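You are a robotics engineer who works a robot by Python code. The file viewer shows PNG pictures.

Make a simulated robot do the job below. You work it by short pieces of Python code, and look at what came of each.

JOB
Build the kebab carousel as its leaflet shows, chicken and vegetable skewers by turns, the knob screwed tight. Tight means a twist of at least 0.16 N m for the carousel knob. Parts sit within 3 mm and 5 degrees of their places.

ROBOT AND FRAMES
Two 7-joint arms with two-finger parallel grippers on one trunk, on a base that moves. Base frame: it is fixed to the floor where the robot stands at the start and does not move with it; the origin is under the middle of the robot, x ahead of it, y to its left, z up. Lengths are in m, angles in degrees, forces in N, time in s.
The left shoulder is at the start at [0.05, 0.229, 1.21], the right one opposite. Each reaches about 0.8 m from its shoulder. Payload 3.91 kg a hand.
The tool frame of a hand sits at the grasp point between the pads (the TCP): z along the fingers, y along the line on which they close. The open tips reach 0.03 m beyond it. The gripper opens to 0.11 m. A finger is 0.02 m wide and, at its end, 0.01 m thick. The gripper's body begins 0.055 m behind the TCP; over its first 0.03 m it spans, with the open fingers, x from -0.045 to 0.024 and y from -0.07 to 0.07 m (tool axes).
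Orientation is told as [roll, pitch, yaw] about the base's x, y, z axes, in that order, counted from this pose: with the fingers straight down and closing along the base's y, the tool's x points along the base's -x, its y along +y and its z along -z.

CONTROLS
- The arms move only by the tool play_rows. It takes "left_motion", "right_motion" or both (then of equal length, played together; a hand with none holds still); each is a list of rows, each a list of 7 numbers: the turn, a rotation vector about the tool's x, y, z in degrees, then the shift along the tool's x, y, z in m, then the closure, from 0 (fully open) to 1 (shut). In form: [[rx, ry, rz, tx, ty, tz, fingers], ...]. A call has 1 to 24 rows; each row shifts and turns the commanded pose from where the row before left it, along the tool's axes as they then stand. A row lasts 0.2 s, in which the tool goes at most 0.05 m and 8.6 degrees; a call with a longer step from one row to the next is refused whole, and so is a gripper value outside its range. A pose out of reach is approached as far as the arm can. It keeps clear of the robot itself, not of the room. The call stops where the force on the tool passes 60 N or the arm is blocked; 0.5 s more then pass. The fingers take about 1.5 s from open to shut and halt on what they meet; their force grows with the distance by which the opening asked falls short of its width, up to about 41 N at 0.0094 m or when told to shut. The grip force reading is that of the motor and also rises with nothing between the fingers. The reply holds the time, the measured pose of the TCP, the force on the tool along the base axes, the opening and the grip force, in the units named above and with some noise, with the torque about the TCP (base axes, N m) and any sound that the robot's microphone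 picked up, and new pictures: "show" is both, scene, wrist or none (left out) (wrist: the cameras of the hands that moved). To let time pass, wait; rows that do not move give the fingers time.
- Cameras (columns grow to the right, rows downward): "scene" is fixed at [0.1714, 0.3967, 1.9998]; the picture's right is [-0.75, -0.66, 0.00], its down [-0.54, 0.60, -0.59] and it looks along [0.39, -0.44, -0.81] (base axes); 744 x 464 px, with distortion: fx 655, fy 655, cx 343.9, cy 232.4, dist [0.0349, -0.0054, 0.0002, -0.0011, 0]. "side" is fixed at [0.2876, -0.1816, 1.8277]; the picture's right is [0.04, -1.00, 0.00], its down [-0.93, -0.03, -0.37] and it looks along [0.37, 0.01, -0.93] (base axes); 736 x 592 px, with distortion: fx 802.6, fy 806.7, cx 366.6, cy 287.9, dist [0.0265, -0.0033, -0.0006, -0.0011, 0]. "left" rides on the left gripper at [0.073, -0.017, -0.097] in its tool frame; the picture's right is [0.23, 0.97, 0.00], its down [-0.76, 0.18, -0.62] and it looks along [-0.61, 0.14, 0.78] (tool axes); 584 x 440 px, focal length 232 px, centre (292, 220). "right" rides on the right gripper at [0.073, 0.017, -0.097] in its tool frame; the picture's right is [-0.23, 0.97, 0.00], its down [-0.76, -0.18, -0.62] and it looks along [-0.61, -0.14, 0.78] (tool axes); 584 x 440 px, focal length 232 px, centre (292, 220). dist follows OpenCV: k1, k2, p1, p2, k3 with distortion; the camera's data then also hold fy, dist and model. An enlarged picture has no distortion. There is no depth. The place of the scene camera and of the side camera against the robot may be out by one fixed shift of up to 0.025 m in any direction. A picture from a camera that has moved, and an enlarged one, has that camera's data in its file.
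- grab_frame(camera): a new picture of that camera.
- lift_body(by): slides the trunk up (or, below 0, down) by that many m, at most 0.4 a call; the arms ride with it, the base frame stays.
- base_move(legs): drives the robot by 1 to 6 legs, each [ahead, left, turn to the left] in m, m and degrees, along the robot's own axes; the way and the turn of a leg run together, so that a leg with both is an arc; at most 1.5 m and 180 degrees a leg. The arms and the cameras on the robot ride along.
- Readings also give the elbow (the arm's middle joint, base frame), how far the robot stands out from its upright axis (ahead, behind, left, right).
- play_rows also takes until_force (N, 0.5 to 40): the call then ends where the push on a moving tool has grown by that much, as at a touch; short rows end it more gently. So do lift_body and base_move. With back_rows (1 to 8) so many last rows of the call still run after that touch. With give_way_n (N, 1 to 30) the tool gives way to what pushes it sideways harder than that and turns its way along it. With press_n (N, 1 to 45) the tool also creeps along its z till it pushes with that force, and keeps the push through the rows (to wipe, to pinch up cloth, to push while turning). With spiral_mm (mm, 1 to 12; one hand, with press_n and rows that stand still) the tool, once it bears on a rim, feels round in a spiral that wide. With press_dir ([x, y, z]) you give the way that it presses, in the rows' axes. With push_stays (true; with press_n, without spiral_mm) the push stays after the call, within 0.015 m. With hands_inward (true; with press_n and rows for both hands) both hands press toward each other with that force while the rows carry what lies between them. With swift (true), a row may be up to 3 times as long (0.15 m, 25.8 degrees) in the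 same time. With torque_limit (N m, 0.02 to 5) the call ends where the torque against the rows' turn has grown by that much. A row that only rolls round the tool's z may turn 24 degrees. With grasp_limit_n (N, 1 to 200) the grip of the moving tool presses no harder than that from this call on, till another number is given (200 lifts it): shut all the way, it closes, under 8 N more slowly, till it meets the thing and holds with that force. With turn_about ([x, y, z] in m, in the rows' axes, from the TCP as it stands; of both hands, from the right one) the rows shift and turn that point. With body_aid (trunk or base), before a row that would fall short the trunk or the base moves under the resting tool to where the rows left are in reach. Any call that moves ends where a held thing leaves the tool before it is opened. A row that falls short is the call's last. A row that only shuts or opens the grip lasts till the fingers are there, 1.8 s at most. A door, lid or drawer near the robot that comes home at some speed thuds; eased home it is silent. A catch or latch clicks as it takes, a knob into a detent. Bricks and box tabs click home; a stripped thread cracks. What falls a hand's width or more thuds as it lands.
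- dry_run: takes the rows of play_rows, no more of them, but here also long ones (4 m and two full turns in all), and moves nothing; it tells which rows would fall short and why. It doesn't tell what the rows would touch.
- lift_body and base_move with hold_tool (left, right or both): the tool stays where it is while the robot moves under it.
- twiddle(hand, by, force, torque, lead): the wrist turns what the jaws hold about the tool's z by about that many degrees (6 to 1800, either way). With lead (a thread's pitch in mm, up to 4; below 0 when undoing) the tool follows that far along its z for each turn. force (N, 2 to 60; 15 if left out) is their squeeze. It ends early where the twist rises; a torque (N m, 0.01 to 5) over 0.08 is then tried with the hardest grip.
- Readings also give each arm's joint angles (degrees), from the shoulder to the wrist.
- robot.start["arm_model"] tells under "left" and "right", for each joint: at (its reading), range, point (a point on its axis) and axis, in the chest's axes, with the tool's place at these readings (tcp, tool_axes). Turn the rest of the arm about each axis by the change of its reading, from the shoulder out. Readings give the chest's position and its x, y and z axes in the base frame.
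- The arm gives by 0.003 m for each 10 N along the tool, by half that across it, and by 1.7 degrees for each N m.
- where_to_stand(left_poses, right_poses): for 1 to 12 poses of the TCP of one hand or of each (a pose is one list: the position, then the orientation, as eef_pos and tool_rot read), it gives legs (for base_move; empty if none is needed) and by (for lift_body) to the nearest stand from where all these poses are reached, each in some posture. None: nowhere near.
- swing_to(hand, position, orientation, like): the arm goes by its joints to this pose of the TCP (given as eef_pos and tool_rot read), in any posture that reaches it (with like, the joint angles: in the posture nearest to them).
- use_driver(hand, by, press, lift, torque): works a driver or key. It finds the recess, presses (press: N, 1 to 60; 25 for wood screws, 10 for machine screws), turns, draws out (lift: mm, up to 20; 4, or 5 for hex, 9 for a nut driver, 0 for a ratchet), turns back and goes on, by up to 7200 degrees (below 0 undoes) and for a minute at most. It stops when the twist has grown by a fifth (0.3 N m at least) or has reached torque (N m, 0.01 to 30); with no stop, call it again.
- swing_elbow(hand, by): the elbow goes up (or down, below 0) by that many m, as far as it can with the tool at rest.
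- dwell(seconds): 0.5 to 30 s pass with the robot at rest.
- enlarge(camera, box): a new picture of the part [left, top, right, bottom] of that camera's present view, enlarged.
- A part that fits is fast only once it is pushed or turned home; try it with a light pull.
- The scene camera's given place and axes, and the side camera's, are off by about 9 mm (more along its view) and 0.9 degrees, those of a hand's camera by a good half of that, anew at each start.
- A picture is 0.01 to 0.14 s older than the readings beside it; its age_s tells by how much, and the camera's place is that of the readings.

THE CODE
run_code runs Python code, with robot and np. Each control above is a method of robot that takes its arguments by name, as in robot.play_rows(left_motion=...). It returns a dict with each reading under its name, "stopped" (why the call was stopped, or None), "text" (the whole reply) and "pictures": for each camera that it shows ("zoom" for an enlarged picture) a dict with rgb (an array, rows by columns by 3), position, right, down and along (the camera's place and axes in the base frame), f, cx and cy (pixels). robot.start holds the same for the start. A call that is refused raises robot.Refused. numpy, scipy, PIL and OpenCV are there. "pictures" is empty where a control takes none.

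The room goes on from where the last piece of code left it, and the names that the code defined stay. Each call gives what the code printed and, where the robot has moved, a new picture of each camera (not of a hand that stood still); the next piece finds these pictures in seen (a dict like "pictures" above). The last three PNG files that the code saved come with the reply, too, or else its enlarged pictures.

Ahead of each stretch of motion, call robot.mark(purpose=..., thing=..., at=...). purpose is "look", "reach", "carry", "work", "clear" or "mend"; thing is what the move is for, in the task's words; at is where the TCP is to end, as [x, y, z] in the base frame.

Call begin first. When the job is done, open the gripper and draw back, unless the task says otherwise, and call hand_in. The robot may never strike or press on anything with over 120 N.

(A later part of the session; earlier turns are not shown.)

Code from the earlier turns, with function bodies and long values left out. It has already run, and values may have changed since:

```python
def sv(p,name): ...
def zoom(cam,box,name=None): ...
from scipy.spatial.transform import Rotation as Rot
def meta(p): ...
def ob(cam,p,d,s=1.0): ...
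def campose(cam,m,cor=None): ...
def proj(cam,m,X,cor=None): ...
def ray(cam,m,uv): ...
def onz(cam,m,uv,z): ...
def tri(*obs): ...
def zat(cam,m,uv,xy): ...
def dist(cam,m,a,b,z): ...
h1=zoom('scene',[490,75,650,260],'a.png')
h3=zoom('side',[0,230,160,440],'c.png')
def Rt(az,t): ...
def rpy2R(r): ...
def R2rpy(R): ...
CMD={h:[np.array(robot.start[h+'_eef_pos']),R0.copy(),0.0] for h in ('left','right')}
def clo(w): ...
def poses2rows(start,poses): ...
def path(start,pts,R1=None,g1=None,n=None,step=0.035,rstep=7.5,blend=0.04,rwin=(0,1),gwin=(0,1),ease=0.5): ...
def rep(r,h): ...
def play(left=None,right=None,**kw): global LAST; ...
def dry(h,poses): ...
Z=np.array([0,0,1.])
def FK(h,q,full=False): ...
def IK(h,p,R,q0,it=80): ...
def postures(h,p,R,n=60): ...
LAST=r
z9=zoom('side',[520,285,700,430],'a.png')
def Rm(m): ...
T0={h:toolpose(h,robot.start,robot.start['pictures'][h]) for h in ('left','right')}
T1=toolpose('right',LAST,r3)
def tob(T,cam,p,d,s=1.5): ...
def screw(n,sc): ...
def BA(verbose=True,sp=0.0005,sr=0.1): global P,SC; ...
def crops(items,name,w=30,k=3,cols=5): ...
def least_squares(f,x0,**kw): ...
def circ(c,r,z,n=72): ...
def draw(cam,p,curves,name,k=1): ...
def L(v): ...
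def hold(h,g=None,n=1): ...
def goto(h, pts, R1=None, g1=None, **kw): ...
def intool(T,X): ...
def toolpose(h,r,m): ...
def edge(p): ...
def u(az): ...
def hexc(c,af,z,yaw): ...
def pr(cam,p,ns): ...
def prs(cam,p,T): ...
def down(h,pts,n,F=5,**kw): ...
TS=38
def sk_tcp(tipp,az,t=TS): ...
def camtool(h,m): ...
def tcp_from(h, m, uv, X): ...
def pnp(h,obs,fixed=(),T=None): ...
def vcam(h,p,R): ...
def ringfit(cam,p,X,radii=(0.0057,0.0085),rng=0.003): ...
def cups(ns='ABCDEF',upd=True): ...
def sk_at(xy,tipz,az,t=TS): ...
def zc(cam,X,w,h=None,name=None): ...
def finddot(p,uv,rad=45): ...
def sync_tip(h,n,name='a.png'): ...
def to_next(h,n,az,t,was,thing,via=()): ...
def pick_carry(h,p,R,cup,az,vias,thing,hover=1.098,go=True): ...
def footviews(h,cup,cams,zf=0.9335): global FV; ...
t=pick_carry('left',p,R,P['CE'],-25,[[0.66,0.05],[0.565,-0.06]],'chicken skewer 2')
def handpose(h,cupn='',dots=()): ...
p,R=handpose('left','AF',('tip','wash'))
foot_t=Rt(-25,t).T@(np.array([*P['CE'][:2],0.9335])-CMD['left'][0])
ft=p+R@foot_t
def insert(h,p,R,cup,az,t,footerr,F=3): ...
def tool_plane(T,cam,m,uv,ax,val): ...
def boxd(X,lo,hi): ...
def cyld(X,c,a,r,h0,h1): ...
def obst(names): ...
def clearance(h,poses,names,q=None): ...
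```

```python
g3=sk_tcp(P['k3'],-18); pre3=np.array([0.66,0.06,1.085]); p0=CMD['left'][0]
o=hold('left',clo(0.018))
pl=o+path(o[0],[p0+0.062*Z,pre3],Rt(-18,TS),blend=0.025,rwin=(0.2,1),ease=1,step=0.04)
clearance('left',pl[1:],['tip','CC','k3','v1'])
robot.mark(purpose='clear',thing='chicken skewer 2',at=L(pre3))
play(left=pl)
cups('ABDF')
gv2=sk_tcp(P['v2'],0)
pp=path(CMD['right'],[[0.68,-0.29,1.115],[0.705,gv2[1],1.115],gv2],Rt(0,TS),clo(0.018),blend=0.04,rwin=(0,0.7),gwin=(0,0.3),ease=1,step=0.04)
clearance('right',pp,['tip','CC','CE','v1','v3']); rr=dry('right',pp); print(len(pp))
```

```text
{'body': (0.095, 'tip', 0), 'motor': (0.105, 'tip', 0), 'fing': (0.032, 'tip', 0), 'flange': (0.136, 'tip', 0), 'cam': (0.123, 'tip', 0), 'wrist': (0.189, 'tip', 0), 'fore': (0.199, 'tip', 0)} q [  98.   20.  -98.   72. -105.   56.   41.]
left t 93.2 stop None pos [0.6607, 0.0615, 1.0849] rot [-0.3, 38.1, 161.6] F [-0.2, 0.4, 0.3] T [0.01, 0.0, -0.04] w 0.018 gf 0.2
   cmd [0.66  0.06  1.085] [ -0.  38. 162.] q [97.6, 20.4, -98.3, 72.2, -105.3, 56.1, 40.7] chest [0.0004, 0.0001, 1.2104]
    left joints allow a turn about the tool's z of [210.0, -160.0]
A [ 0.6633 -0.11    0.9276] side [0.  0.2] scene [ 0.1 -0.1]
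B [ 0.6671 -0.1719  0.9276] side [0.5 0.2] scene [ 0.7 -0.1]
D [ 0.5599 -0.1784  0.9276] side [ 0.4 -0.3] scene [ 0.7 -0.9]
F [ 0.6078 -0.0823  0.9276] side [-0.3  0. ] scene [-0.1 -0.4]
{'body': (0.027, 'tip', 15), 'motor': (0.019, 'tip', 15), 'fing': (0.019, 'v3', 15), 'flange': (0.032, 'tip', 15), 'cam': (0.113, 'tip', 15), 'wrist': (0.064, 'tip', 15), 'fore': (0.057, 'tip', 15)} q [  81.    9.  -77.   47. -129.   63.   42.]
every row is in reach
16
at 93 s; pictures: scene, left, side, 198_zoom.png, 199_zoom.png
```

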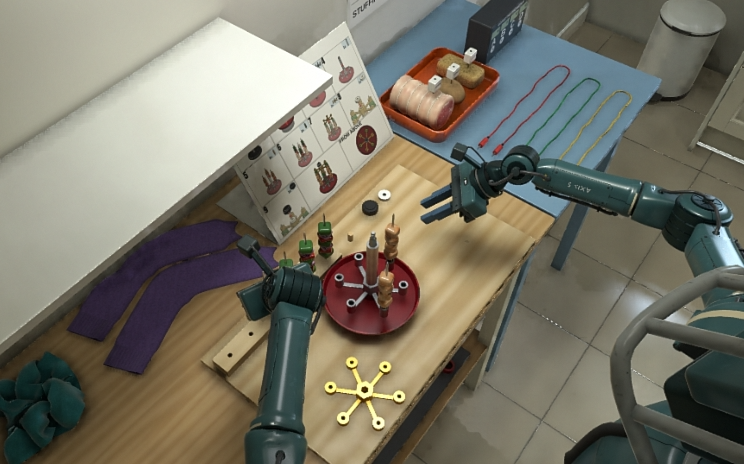

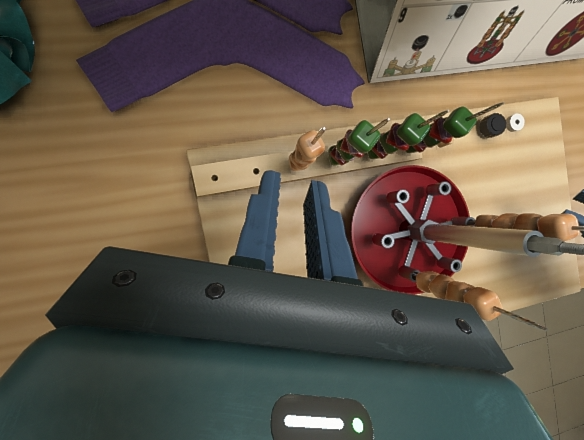

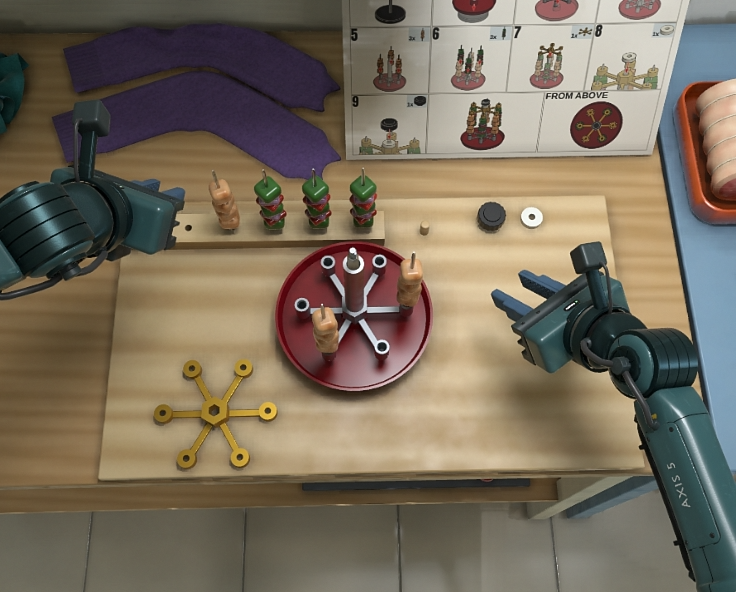

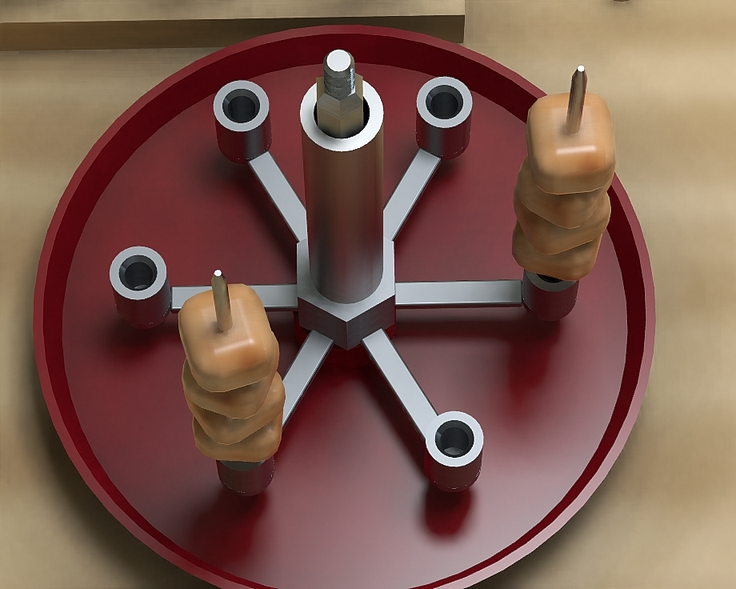

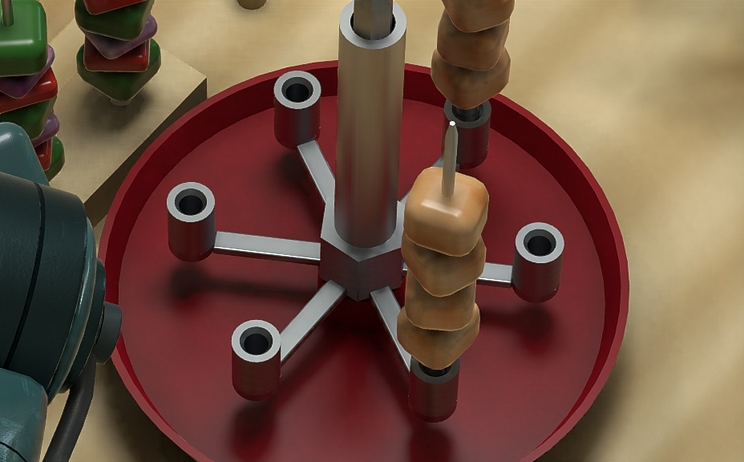

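```python
p,R=handpose('right','BD',('wash',)); CMD['right'][0]=p; CMD['right'][1]=R
pp=path(CMD['right'],[[0.68,-0.29,1.115],[0.705,gv2[1],1.115],gv2],Rt(0,TS),clo(0.018),blend=0.04,rwin=(0,0.7),gwin=(0,0.3),ease=1,step=0.036)
robot.mark(purpose='reach',thing='vegetable skewer 1',at=L(gv2))
play(right=pp+pp[-1:])
p,R=sync_tip('right','v2')
```

```text
right true [ 0.6102 -0.3357  0.9779] [   0.02   48.   -141.7 ] true-cmd mm [ 0.2 -0.7 -2.1] res [0.2 0.  0.2 0.1 0.1 0.2]
right t 97.0 stop None pos [0.7249, -0.0926, 1.0241] rot [-0.3, 37.8, -179.9] F [-0.4, 0.2, 0.4] T [0.0, 0.02, -0.01] w 0.0193 gf 0.0
   cmd [ 0.7248 -0.0937  1.0233] [   0.   38. -180.] q [80.7, 8.7, -76.0, 46.6, -129.2, 62.7, 41.7] chest [0.0004, 0.0001, 1.2104]
    right joints allow a turn about the tool's z of [140.0, -220.0]
dot [297.2064 195.4809] true-cmd mm [ 0.8 -0.5  0.7] [  -0.16   37.84 -179.95]
at 97 s; pictures: scene, right, side, hp.png, a.png
```

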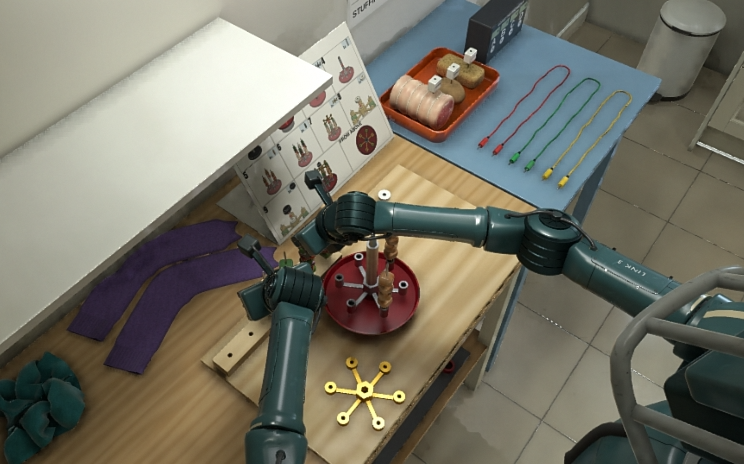

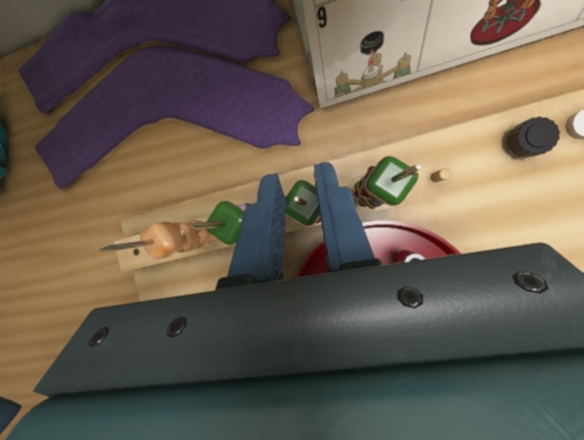

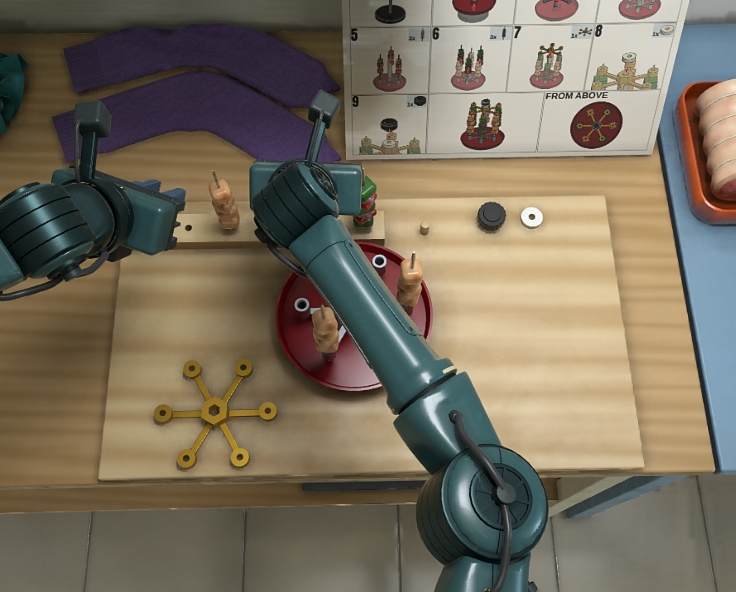

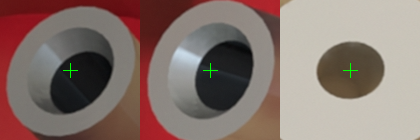

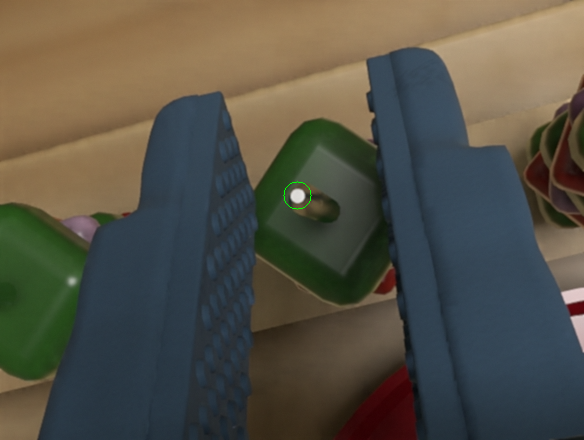

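```python
HELD={}
def held_tcp(h,xy,z,R): return np.array([xy[0],xy[1],z])-R@HELD[h][0]
def pick_carry(h,p,R,n,cup,az,vias,thing,hover=1.098):
    CMD[h][0]=p; CMD[h][1]=R; t=R2rpy(R)[1]; tt=R.T@(P[n]-p); tt[1]=0; HELD[h]=(tt,t); Rg=Rt(az,t)
    r=play(**{h:hold(h,1.0,2)},grasp_limit_n=18)
    assert 0.001<r[h+'_grip_width']<0.005
    print('dot',finddot(zoom(h,[245,150,345,260]),(298,205),60))
    tgt=held_tcp(h,cup,hover,Rg); p0=CMD[h][0]
    robot.mark(purpose='carry',thing=thing,at=L(tgt-(0.028 if hover==1.098 else 0)*Z))
    up=[[p0+k*Z,R,1.0] for k in (0.004,0.012,0.024,0.04)]
    pp=up+path(up[-1],[p0+0.083*Z]+[held_tcp(h,v,1.11,Rg) for v in vias]+[tgt],Rg,blend=0.035,ease=0.5,step=0.03,rwin=(0.1,1))
    rr=dry(h,pp); print(len(pp)); assert 'every row' in rr['text']
    play(**{h:pp+pp[-1:]})
def insert(h,p,R,cup,foot,F=3):
    v=np.array(foot)-(p+R@HELD[h][0]); v/=np.linalg.norm(v)
    Rg=Rot.from_rotvec(np.cross(v,-Z)).as_matrix()@R; g=held_tcp(h,cup,1.098,Rg); print('goal rot',R2rpy(Rg),'shift',(g-p)*1e3)
    CMD[h][0]=p; CMD[h][1]=R
    pp=[[g-z*Z,Rg,1.0] for z in (0.001,0.0025,0.005,0.009,0.014,0.019,0.024,0.027,0.029,0.031,0.033,0.034)]
    r=play(**{h:pp},until_force=F)
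    if r['stopped']: CMD[h][0]=np.array([*g[:2],r[h+'_eef_pos'][2]]); CMD[h][1]=Rg
    d=zoom(h,[245,150,345,260]); print('depth',g[2]-r[h+'_eef_pos'][2],'dot',finddot(d,(298,205),60))
    return 0.0255<g[2]-r[h+'_eef_pos'][2]<0.031
def footbyhand(h,p,R): return p+R@(HELD[h][0]+Rt(0,HELD[h][1]).T@(-0.1645*Z))
pick_carry('right',p,R,'v2',[0.665,-0.28],25,[[0.675,-0.105]],'vegetable skewer 1',hover=1.11)
p,R=handpose('left','AF',('k3',)); CMD['left'][0]=p; CMD['left'][1]=R
robot.mark(purpose='reach',thing='chicken skewer 3',at=L(g3))
pl=path(CMD['left'],[g3-0.025*u(-18)+0.04*Z,g3],Rt(-18,TS),blend=0.02,ease=1,step=0.03)
rr=dry('left',pl); play(left=pl+pl[-1:])
p,R=sync_tip('left','k3')
```

```text
right t 98.7 stop None pos [0.7248, -0.0926, 1.0241] rot [-0.2, 37.8, -179.9] F [0.3, -0.5, 0.5] T [0.02, 0.0, -0.02] w 0.003 gf 17.1
   cmd [ 0.7255 -0.0941  1.024 ] [  -0.16   37.84 -179.95] q [80.7, 8.7, -76.1, 46.6, -129.3, 62.7, 41.7] chest [0.0004, 0.0001, 1.2104]
    left_mean force [0.05, -0.16, -0.15]
    right_mean force [0.3, 0.0, 0.04]
    right joints allow a turn about the tool's z of [140.0, -220.0]
dot [298.592  194.4486]
every row is in reach
15
right t 102.1 stop None pos [0.6557, -0.2837, 1.1067] rot [-0.2, 37.9, -155.3] F [-0.1, -0.5, -0.9] T [0.01, -0.03, -0.02] w 0.003 gf 16.9
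   cmd [ 0.6588 -0.2829  1.107 ] [   0.     37.84 -155.  ] q [80.2, 45.2, -64.4, 73.3, -102.2, 67.7, 0.0] chest [0.0005, -0.0, 1.2104]
    right joints allow a turn about the tool's z of [170.0, -170.0]
left true [0.6594 0.0597 1.0837] [ -0.24  38.09 161.63] true-cmd mm [-0.6 -0.3 -1.3] res [-0.1 -0.   0.4 -0.2 -0.1 -0.1]
every row is in reach
left t 103.7 stop None pos [0.7196, 0.0207, 1.0248] rot [0.2, 38.1, 162.2] F [0.5, 0.6, 0.1] T [-0.02, -0.03, 0.0] w 0.018 gf 0.1
   cmd [0.7181 0.0204 1.0233] [ -0.  38. 162.] q [88.6, 3.2, -96.8, 41.6, -102.2, 49.1, 27.4] chest [0.0004, 0.0001, 1.2104]
    left joints allow a turn about the tool's z of [200.0, -150.0]
dot [291.6228 222.0662] true-cmd mm [ 1.1 -0.7  0.4] [  0.16  38.1  162.16]
at 104 s; pictures: scene, right, left, side, hp.png, a.png
```

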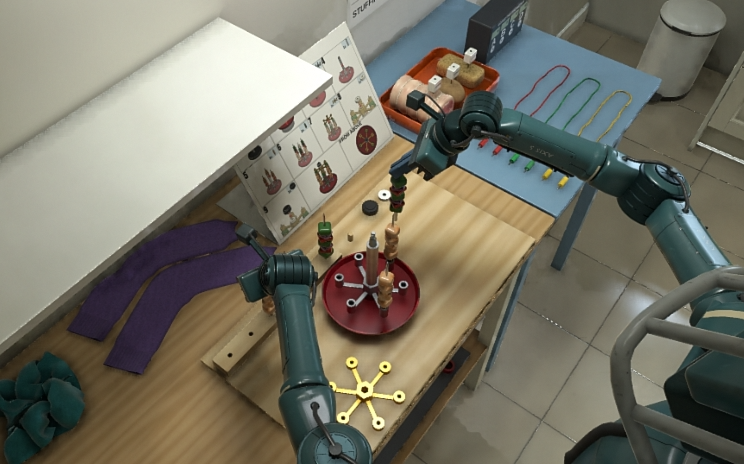

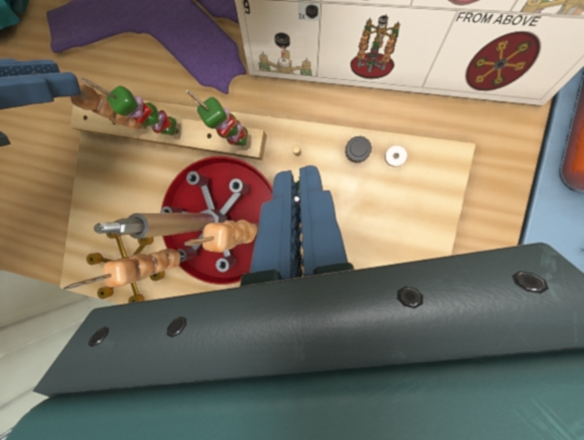

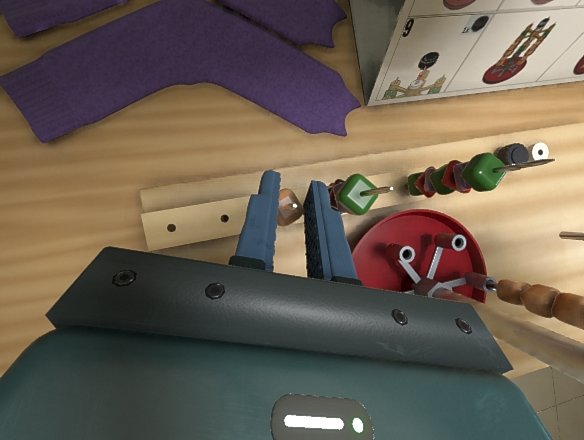

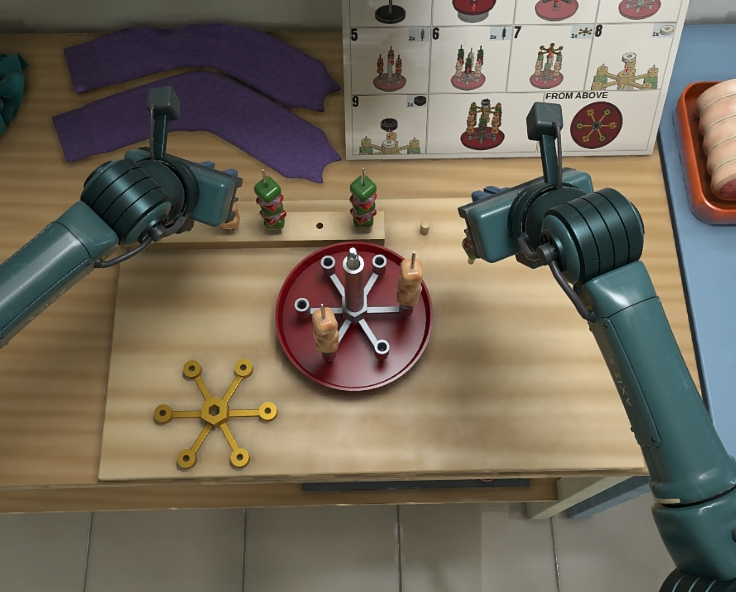

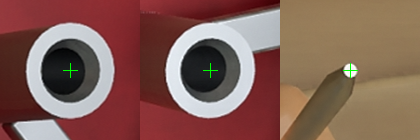

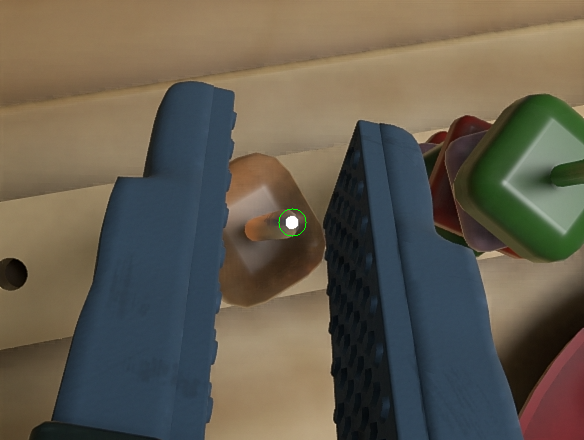

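```python
pick_carry('left',p,R,'k3',P['CA'],-29,[[0.668,0.0]],'chicken skewer 3')
p,R=handpose('left','B',('v3','wash')); ft=footbyhand('left',p,R); print('foot by hand',(ft-P['CA'])*1e3)
Rtr=footviews('left',P['CA'],['right','scene'],ft[2])
```

```text
left t 105.2 stop None pos [0.7194, 0.0209, 1.0245] rot [0.2, 38.1, 162.2] F [-0.4, 0.1, -0.1] T [-0.01, -0.01, 0.0] w 0.0031 gf 17.4
   cmd [0.7192 0.0198 1.0237] [  0.16  38.1  162.16] q [88.6, 3.3, -96.9, 41.8, -102.3, 49.1, 27.5] chest [0.0005, 0.0001, 1.2104]
    left_mean force [0.01, -0.04, -0.04]
    right_mean force [-0.2, 0.13, -0.7]
    left joints allow a turn about the tool's z of [200.0, -150.0]
dot [295.0631 219.3823]
every row is in reach
12
left t 108.3 stop None pos [0.6569, -0.1057, 1.0948] rot [0.2, 38.2, 150.7] F [-0.3, -0.3, -0.1] T [0.0, 0.02, 0.0] w 0.0031 gf 17.0
   cmd [ 0.6578 -0.1071  1.0947] [  0.   38.1 151. ] q [95.2, -5.8, -93.4, 46.6, -100.5, 55.9, 28.2] chest [0.0006, 0.0002, 1.2104]
    left joints allow a turn about the tool's z of [200.0, -150.0]
left true [ 0.6568 -0.1056  1.094 ] [  0.18  38.3  150.79] true-cmd mm [-1.   1.4 -0.7] res [ 0.3 -0.4 -0.3 -0.2 -0.   0.3]
foot by hand [-0.761   0.7598  5.2174]
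right cup fit [-1.   0.1  0. ] foot pred [303.8 230.9]
scene cup fit [ 0.  -0.1  0. ] foot pred [387.7 246.9]
dot [294.9995 219.2128] [  0.1654  38.3788 150.8746]
at 108 s; pictures: scene, left, side, hp.png, a.png, b.png
```

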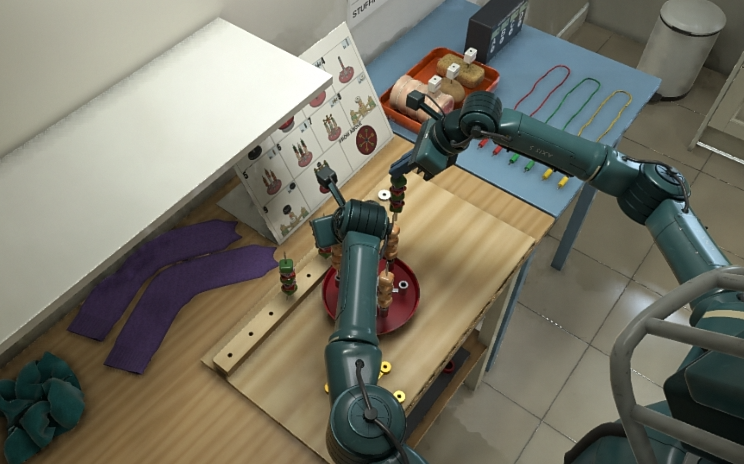

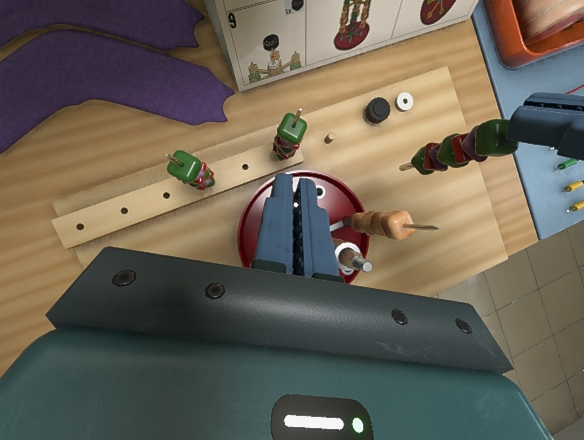

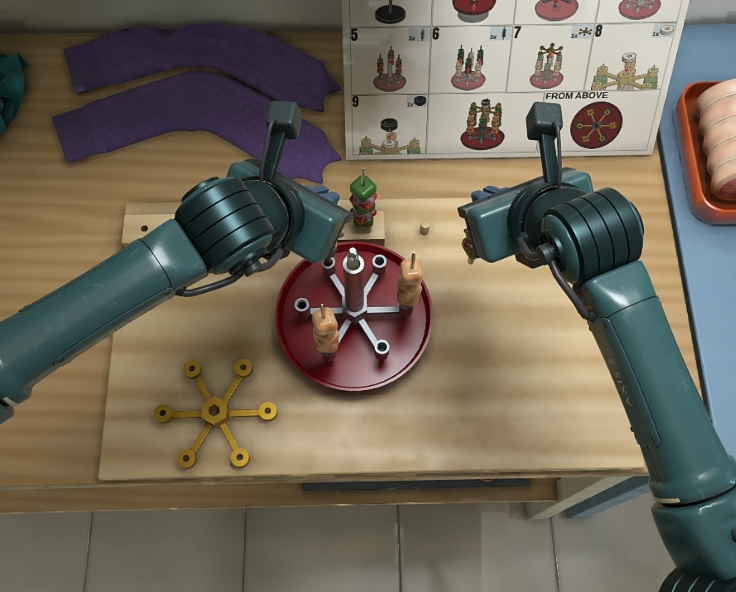

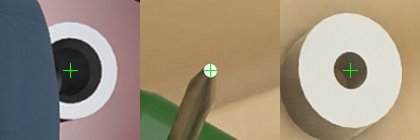

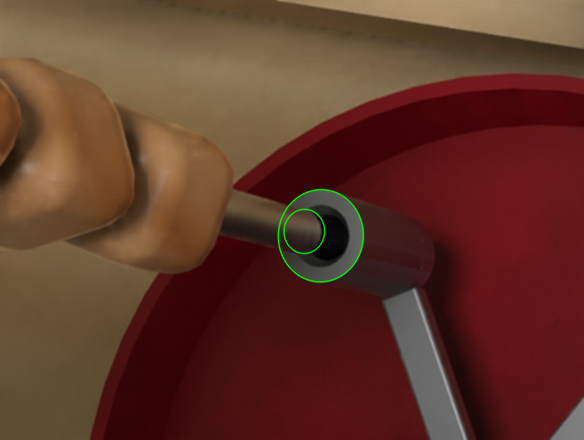

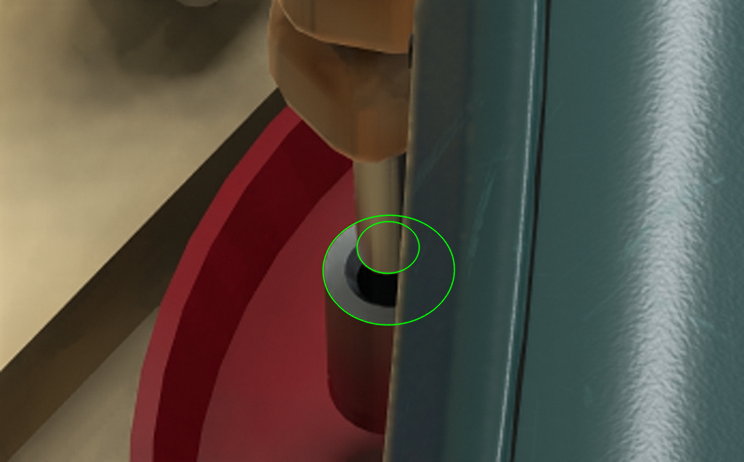

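```python
ok=insert('left',p,R,P['CA'],[P['CA'][0]-0.0001,P['CA'][1]+0.0004,ft[2]])
if ok:
    gv1=to_next('left','v1',-25,45,'chicken skewer 3','vegetable skewer 2')
    cups('DF')
    p,R=handpose('right','BD',('wash',)); CMD['right'][0]=p; CMD['right'][1]=R
    Rg=Rt(35,HELD['right'][1]); tgt=held_tcp('right',P['CD'],1.098,Rg)
    robot.mark(purpose='carry',thing='vegetable skewer 1',at=L(tgt-0.028*Z))
    pp=path(CMD['right'],[held_tcp('right',[0.555,-0.265],1.11,Rg),tgt],Rg,blend=0.04,ease=1,step=0.028)
    clearance('right',pp,['tip','CA','CC','CE']); rr=dry('right',pp); play(right=pp+pp[-1:])
    p,R=handpose('right','',('tip','wash')); ft=footbyhand('right',p,R); print('foot by hand',(ft-P['CD'])*1e3)
    Rtr=footviews('right',P['CD'],['scene'],ft[2])
```

```text
goal rot [  0.0044  37.8366 150.6765] shift [ 1.0385 -1.3757  0.7235]
left t 111.0 stop stopped in row 11 (left hand): the force on the tool changed by as much as was asked; the commanded pose now lies on the row's line, as far along as the tool got pos [0.658, -0.1062, 1.0678] rot [0.0, 37.8, 150.9] F [0.3, 0.3, 1.8] T [-0.01, 0.01, 0.02] w 0.0031 gf 17.1
   cmd [ 0.658  -0.1062  1.0678] [  0.   37.8 150.9] q [92.7, -6.6, -94.6, 45.3, -101.5, 54.0, 28.3] chest [0.0003, 0.0001, 1.2103]
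    left joints allow a turn about the tool's z of [200.0, -150.0]
    stopped in row 11 (left hand) the force on the tool changed by as much as was asked; the commanded pose now lies on the row's line, as far along as the tool got
depth 0.02690939766085232 dot [294.8407 219.0897]
left t 112.0 stop None pos [0.658, -0.1061, 1.0674] rot [0.0, 37.8, 150.7] F [0.6, 0.5, 0.1] T [0.0, 0.03, 0.01] w 0.0178 gf 0.1
   cmd [ 0.6578 -0.107   1.0678] [  0.    37.84 150.68] q [92.7, -6.6, -94.6, 45.4, -101.5, 54.0, 28.3] chest [0.0004, 0.0001, 1.2103]
    left_mean force [0.21, 0.07, 0.26]
    right_mean force [-0.41, 0.15, -0.65]
    left joints allow a turn about the tool's z of [200.0, -150.0]
every row is in reach
9
left t 114.5 stop None pos [0.7193, -0.0333, 1.0208] rot [-0.3, 44.6, 155.1] F [-0.8, -0.2, 0.3] T [0.03, 0.01, 0.02] w 0.0178 gf 0.1
   cmd [ 0.7189 -0.033   1.0218] [  0.  45. 155.] q [86.1, -1.3, -95.2, 39.3, -105.6, 41.6, 24.3] chest [0.0005, -0.0, 1.2104]
    left joints allow a turn about the tool's z of [190.0, -150.0]
D [ 0.5591 -0.1782  0.9276] side [-0.9  0.5] scene [-0.6  0. ]
F [ 0.608  -0.0825  0.9276] side [0.1 0. ] scene [ 0.3 -0.3]
right true [ 0.6572 -0.2834  1.1064] [  -0.12   37.98 -155.42] true-cmd mm [-1.6 -0.5 -0.5] res [-0.9 -1.4  0.8  0.2  0.2  0.9]
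{'body': (0.087, 'CC', 0), 'motor': (0.1, 'CC', 0), 'fing': (0.032, 'CC', 7), 'flange': (0.137, 'CC', 0), 'cam': (0.14, 'tip', 9), 'wrist': (0.184, 'CC', 0), 'fore': (0.194, 'CC', 0)} q [  76.   51.  -65.  103. -105.   69.   15.]
every row is in reach
right t 116.8 stop None pos [0.5526, -0.1808, 1.096] rot [0.4, 37.9, -145.0] F [0.4, 1.0, -1.4] T [0.01, 0.02, 0.0] w 0.003 gf 17.3
   cmd [ 0.5537 -0.1824  1.095 ] [  -0.     37.84 -145.  ] q [75.5, 50.6, -64.5, 103.5, -105.9, 69.3, 15.6] chest [0.0005, 0.0001, 1.2104]
    right joints allow a turn about the tool's z of [160.0, -190.0]
right true [ 0.5531 -0.182   1.0958] [   0.32   37.79 -145.03] true-cmd mm [-0.6  0.4  0.8] res [ 0.6 -0.5 -0.1  0.4]
foot by hand [-0.2821 -0.305   6.6707]
scene cup fit [ 0.  -0.3  0. ] foot pred [384.  238.8]
dot [299.1539 194.3727] [   0.3915   37.7731 -144.8116]
at 117 s; pictures: scene, right, left, side, hp.png, a.png
```

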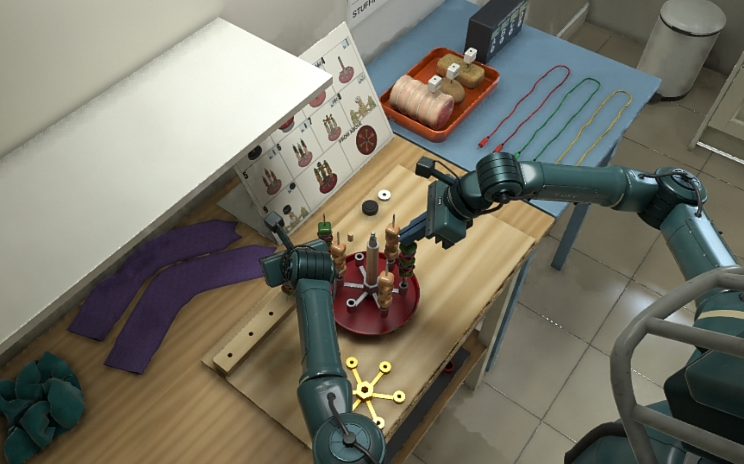

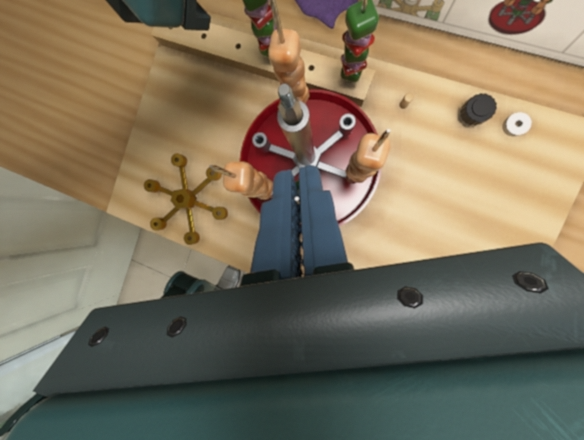

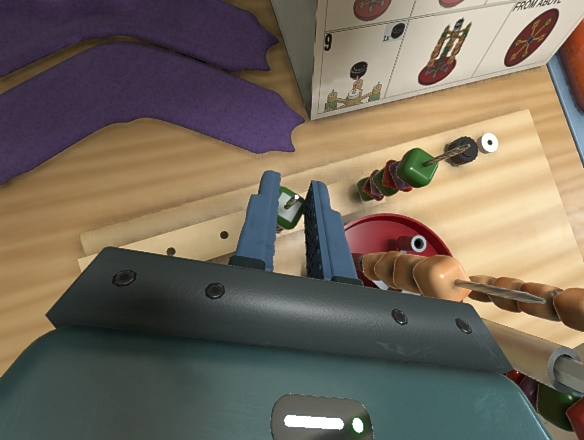

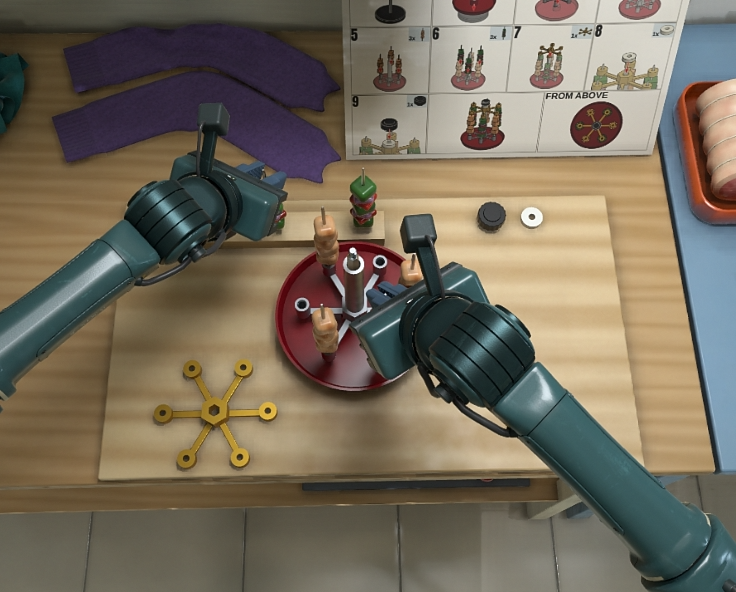

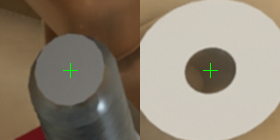

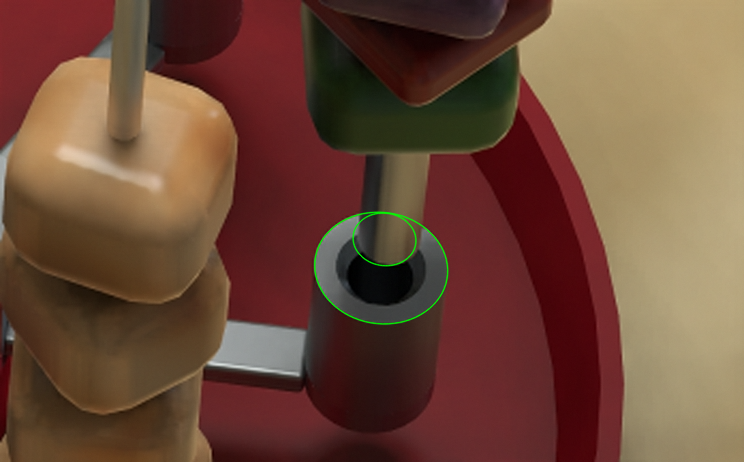

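```python
ok=insert('right',p,R,P['CD'],[P['CD'][0]-0.00035,P['CD'][1]-0.0004,ft[2]])
if ok:
    gv3=sk_tcp(P['v3'],40); pre=np.array([0.695,-0.188,1.105]); p0=CMD['right'][0]
    o=hold('right',clo(0.018))
    pp=o+path(o[0],[p0+0.066*Z,pre+[-0.03,0,0.025],pre],Rt(40,TS),blend=0.025,rwin=(0.2,1),ease=1,step=0.036)
    clearance('right',pp[1:],['tip','CA','CC','CE','v3'])
    robot.mark(purpose='clear',thing='vegetable skewer 1',at=L(pre)); play(right=pp)
    cups('BF')
    p,R=sync_tip('left','v1')
    if np.linalg.norm(p-CMD['left'][0])<0.002:
        pick_carry('left',p,R,'v1',P['CF'],-35,[[0.63,-0.035]],'vegetable skewer 2')
        p,R=handpose('left','',('tip','v3')); ft=footbyhand('left',p,R); print('foot by hand',(ft-P['CF'])*1e3)
        Rtr=footviews('left',P['CF'],['right','scene'],ft[2])
```

```text
goal rot [  -0.0173   37.878  -145.2425] shift [ 0.5816 -0.3606 -0.8112]
right t 119.4 stop stopped in row 10 (right hand): the force on the tool changed by as much as was asked; the commanded pose now lies on the row's line, as far along as the tool got pos [0.5535, -0.182, 1.0702] rot [-0.3, 37.9, -145.3] F [0.6, 0.1, 0.5] T [0.02, -0.07, -0.01] w 0.003 gf 16.6
   cmd [ 0.5535 -0.182   1.0702] [  -0.3   37.9 -145.3] q [72.3, 50.9, -65.4, 103.5, -107.8, 66.1, 15.4] chest [0.0003, 0.0001, 1.2103]
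    right joints allow a turn about the tool's z of [160.0, -190.0]
    stopped in row 10 (right hand) the force on the tool changed by as much as was asked; the commanded pose now lies on the row's line, as far along as the tool got
depth 0.024778968129597567 dot [299.3079 194.2877]
at 120 s; pictures: scene, right, side, 263_zoom.png
```

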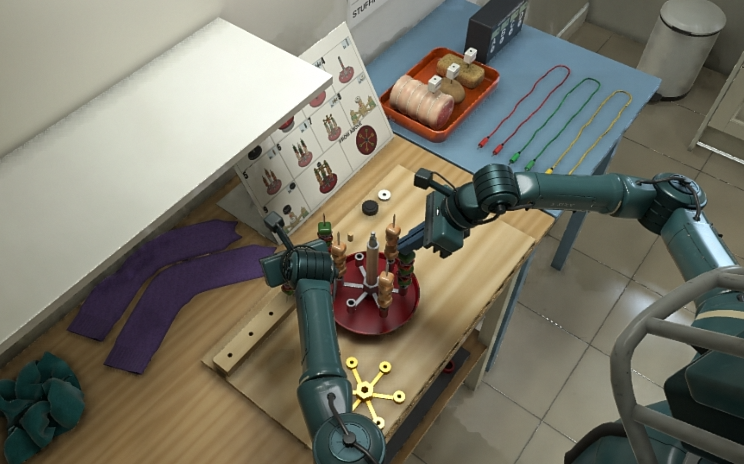

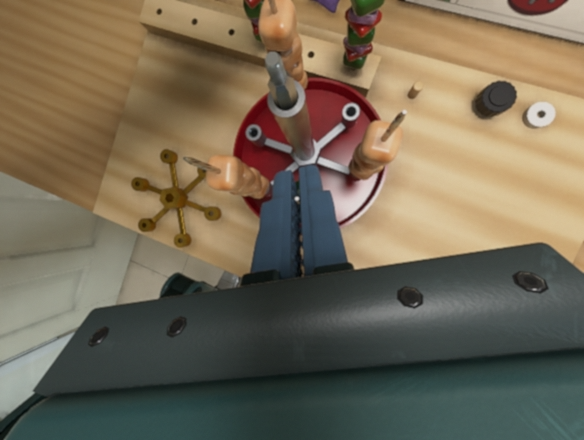

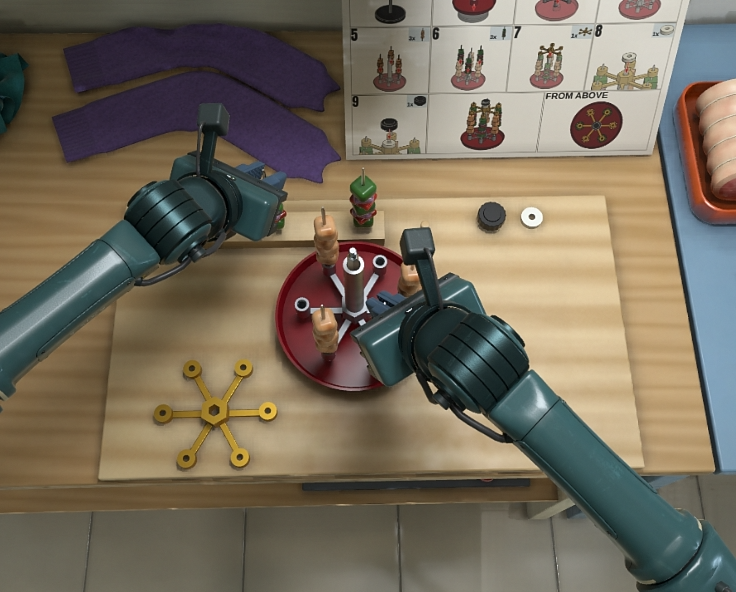

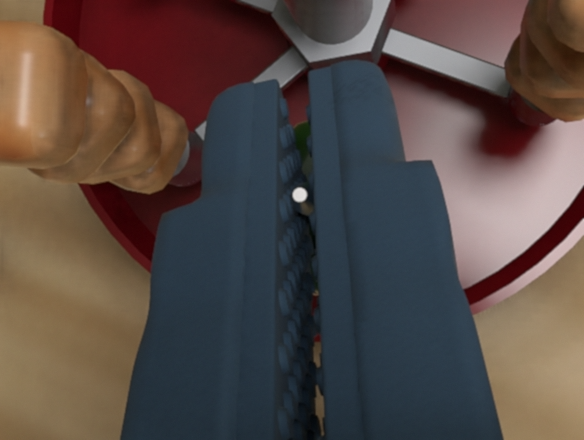

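```python
def tips(ns,cams=('side','scene'),z=1.071):
    it=[]; out={}
    for n in ns:
        X=np.array([*P['C'+n][:2],z]); o=[]
        for c in cams:
            m=zc(c,X,{'side':100,'scene':70}.get(c,100)); uv=finddot(m,proj(c,m,X),32); o.append((c,m,uv)); it.append((m,uv))
        out[n]=tri(*o); print(n,out[n],'lean mm',((out[n]-X)*1e3)[:2].round(1))
    crops(it,'a.png',w=30,k=2,cols=6); return out
tp=tips('AE')
p,R=handpose('right','BF',('tip','wash')); print('held tip',p+R@HELD['right'][0])
```

```text
A [ 0.6625 -0.1106  1.0721] lean mm [-0.9 -0.5]
E [ 0.5552 -0.1161  1.0718] lean mm [-1.   0.1]
right true [ 0.5539 -0.1823  1.0686] [  -0.32   37.82 -145.37] true-cmd mm [ 0.3 -0.  -1.6] res [-1.  -1.5  1.7  1.1 -0.  -0.  -0.3  0.5]
held tip [ 0.5596 -0.1784  1.0716]
at 120 s; pictures: a.png, hp.png
```

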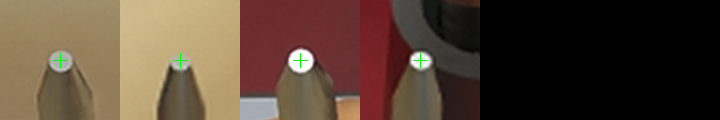

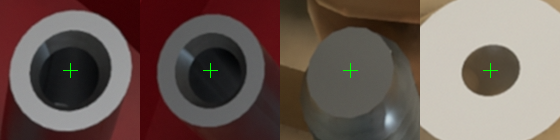

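```python
CMD['right'][0]=p; CMD['right'][1]=R
gv3=sk_tcp(P['v3'],40); pre=np.array([0.695,-0.188,1.105]); p0=CMD['right'][0]
o=hold('right',clo(0.018))
pp=o+path(o[0],[p0+0.068*Z,pre+[-0.03,0,0.027],pre],Rt(40,TS),blend=0.025,rwin=(0.2,1),ease=1,step=0.036)
clearance('right',pp[1:],['tip','CA','CC','CE','v3'])
robot.mark(purpose='clear',thing='vegetable skewer 1',at=L(pre)); play(right=pp)
cups('F')
p,R=sync_tip('left','v1','c.png')
if np.linalg.norm(p-CMD['left'][0])<0.002:
    pick_carry('left',p,R,'v1',P['CF'],-35,[[0.63,-0.035]],'vegetable skewer 2')
    p,R=handpose('left','',('tip','v3')); ft=footbyhand('left',p,R); print('foot by hand',(ft-P['CF'])*1e3)
    Rtr=footviews('left',P['CF'],['right','scene'],ft[2])
```

```text
{'body': (0.06, 'tip', 8), 'motor': (0.051, 'CC', 8), 'fing': (0.025, 'tip', 4), 'flange': (0.096, 'CC', 8), 'cam': (0.123, 'tip', 0), 'wrist': (0.155, 'CC', 8), 'fore': (0.151, 'CC', 8)} q [ 83.  28. -63.  55. -98.  69. -17.]
right t 122.2 stop None pos [0.6936, -0.1867, 1.1053] rot [-0.4, 38.0, -140.1] F [0.3, -0.5, 0.1] T [0.02, 0.01, 0.03] w 0.0182 gf 0.0
   cmd [ 0.695 -0.188  1.105] [   0.   38. -140.] q [82.3, 28.3, -62.7, 55.8, -98.1, 68.8, -17.6] chest [0.0004, 0.0001, 1.2104]
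    right joints allow a turn about the tool's z of [190.0, -150.0]
F [ 0.6082 -0.0823  0.9276] side [0.1 0.3] scene [0.3 0. ]
dot [299.0604 187.3646] true-cmd mm [ 0.6 -0.6 -0.4] [ -0.23  44.7  154.97]
left t 123.6 stop None pos [0.7191, -0.0333, 1.0212] rot [-0.4, 44.6, 154.9] F [0.4, -0.5, -0.2] T [-0.02, 0.01, 0.0] w 0.0028 gf 18.3
   cmd [ 0.7195 -0.0336  1.0214] [ -0.23  44.7  154.97] q [86.2, -1.3, -95.3, 39.4, -105.7, 41.7, 24.4] chest [0.0004, 0.0001, 1.2104]
    left_mean force [0.06, -0.03, 0.27]
    right_mean force [-0.26, -0.08, 0.19]
    left joints allow a turn about the tool's z of [190.0, -150.0]
dot [302.9967 187.459 ]
every row is in reach
12
left t 126.6 stop None pos [0.599, -0.076, 1.0924] rot [-0.2, 44.4, 145.2] F [-0.4, 0.5, -1.1] T [-0.03, 0.03, -0.02] w 0.003 gf 20.0
   cmd [ 0.5998 -0.0766  1.0924] [  0.   44.7 145. ] q [95.7, 11.1, -94.7, 79.0, -112.8, 51.9, 43.6] chest [0.0005, 0.0003, 1.2104]
    left joints allow a turn about the tool's z of [220.0, -160.0]
left true [ 0.5997 -0.0754  1.0936] [ -0.21  44.49 145.28] true-cmd mm [-0.1  1.1  1.3] res [ 1.5  0.5 -1.8 -0.9]
foot by hand [-0.309   1.8605  7.1489]
right cup fit [-0.8  2.2  0. ] foot pred [285.  219.3]
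scene cup fit [ 0.  -0.7  0. ] foot pred [389.9 244.1]
dot [302.6338 187.1578] [ -0.0832  44.4515 145.2197]
at 127 s; pictures: scene, right, left, side, hp.png, a.png, b.png
```

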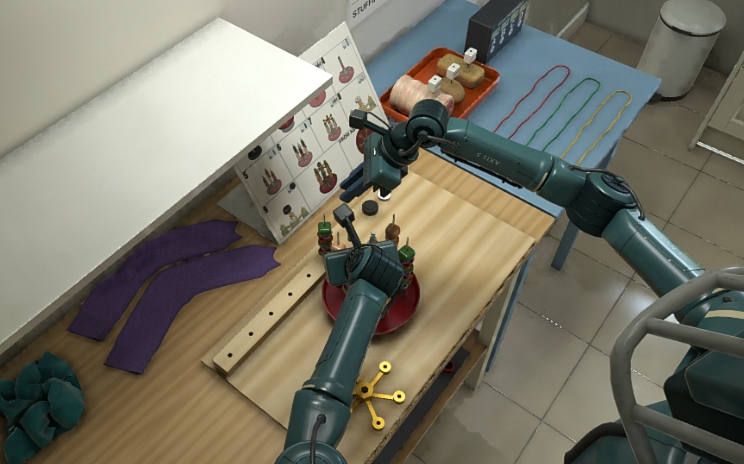

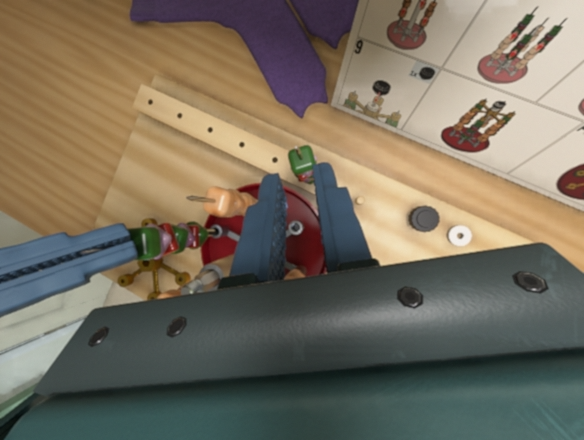

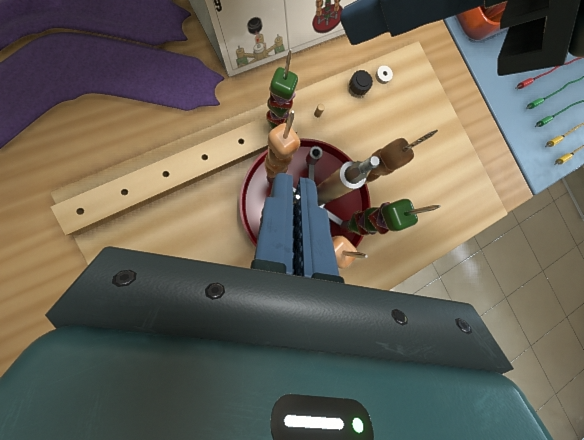

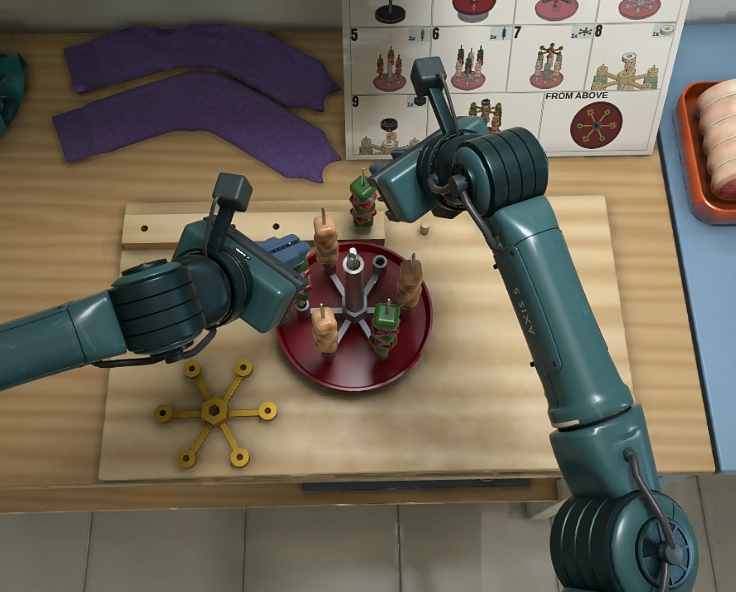

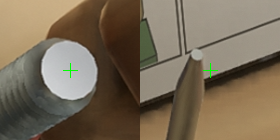

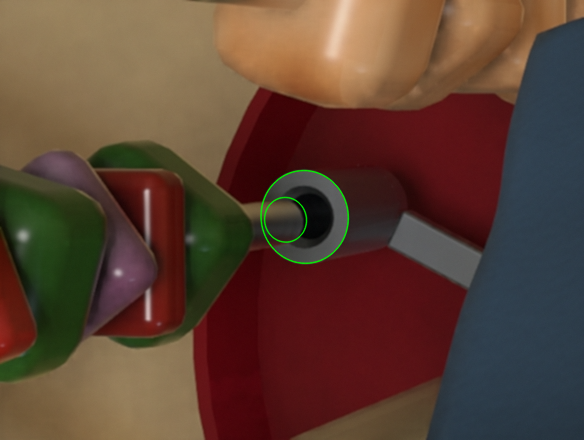

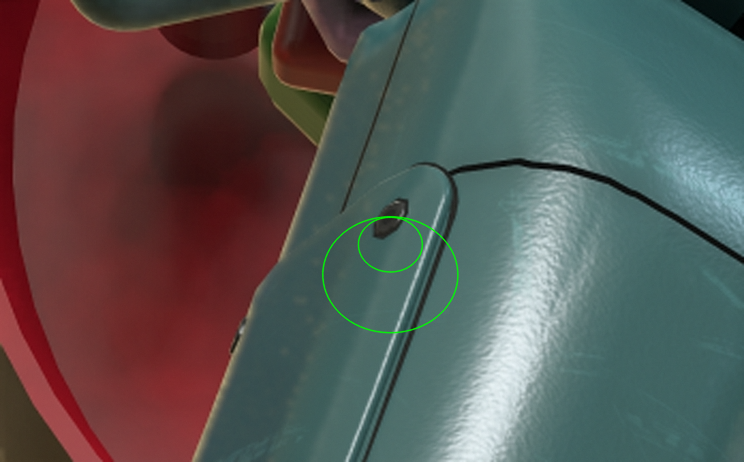

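```python
p,R=handpose('left','',('tip','wash')); ft=footbyhand('left',p,R); f2=onz('right',FV['right'],(282,222),ft[2])
print('foot by hand',(ft-P['CF'])*1e3,'by cam',(f2-P['CF'])*1e3)
ok=insert('left',p,R,P['CF'],0.3*ft+0.7*f2)
e2=zc('right',P['CF']+0.005*Z,100,name='b.png')
p,R=handpose('left','',('tip','wash')); print('held tip',p+R@HELD['left'][0])
```

```text
left true [ 0.5995 -0.0765  1.0924] [ -0.11  44.34 145.18] true-cmd mm [-0.3  0.   0. ] res [ 0.2 -0.9  0.2  0.7]
foot by hand [-1.0082  0.8011  5.8407] by cam [-1.1376  0.8013  5.8407]
goal rot [ -0.0252  44.7298 145.2356] shift [ 0.3109 -0.0524 -0.0146]
left t 129.2 stop stopped in row 11 (left hand): the force on the tool changed by as much as was asked; the commanded pose now lies on the row's line, as far along as the tool got pos [0.6001, -0.0767, 1.0656] rot [-0.2, 44.8, 145.2] F [0.0, 1.3, 0.7] T [0.06, -0.03, 0.01] w 0.003 gf 20.2
   cmd [ 0.6001 -0.0767  1.0656] [ -0.2  44.8 145.2] q [93.3, 10.9, -96.8, 79.1, -116.3, 49.2, 45.9] chest [0.0003, 0.0002, 1.2104]
    left joints allow a turn about the tool's z of [230.0, -160.0]
    stopped in row 11 (left hand) the force on the tool changed by as much as was asked; the commanded pose now lies on the row's line, as far along as the tool got
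depth 0.02675207127540724 dot [302.9553 186.9214]
left true [ 0.6004 -0.0773  1.0648] [ -0.17  44.73 145.11] true-cmd mm [ 0.6 -0.7 -0.8] res [-0.2 -1.   0.4  0.7]
held tip [ 0.6089 -0.0833  1.0704]
at 129 s; pictures: scene, left, side, b.png, hp.png
```

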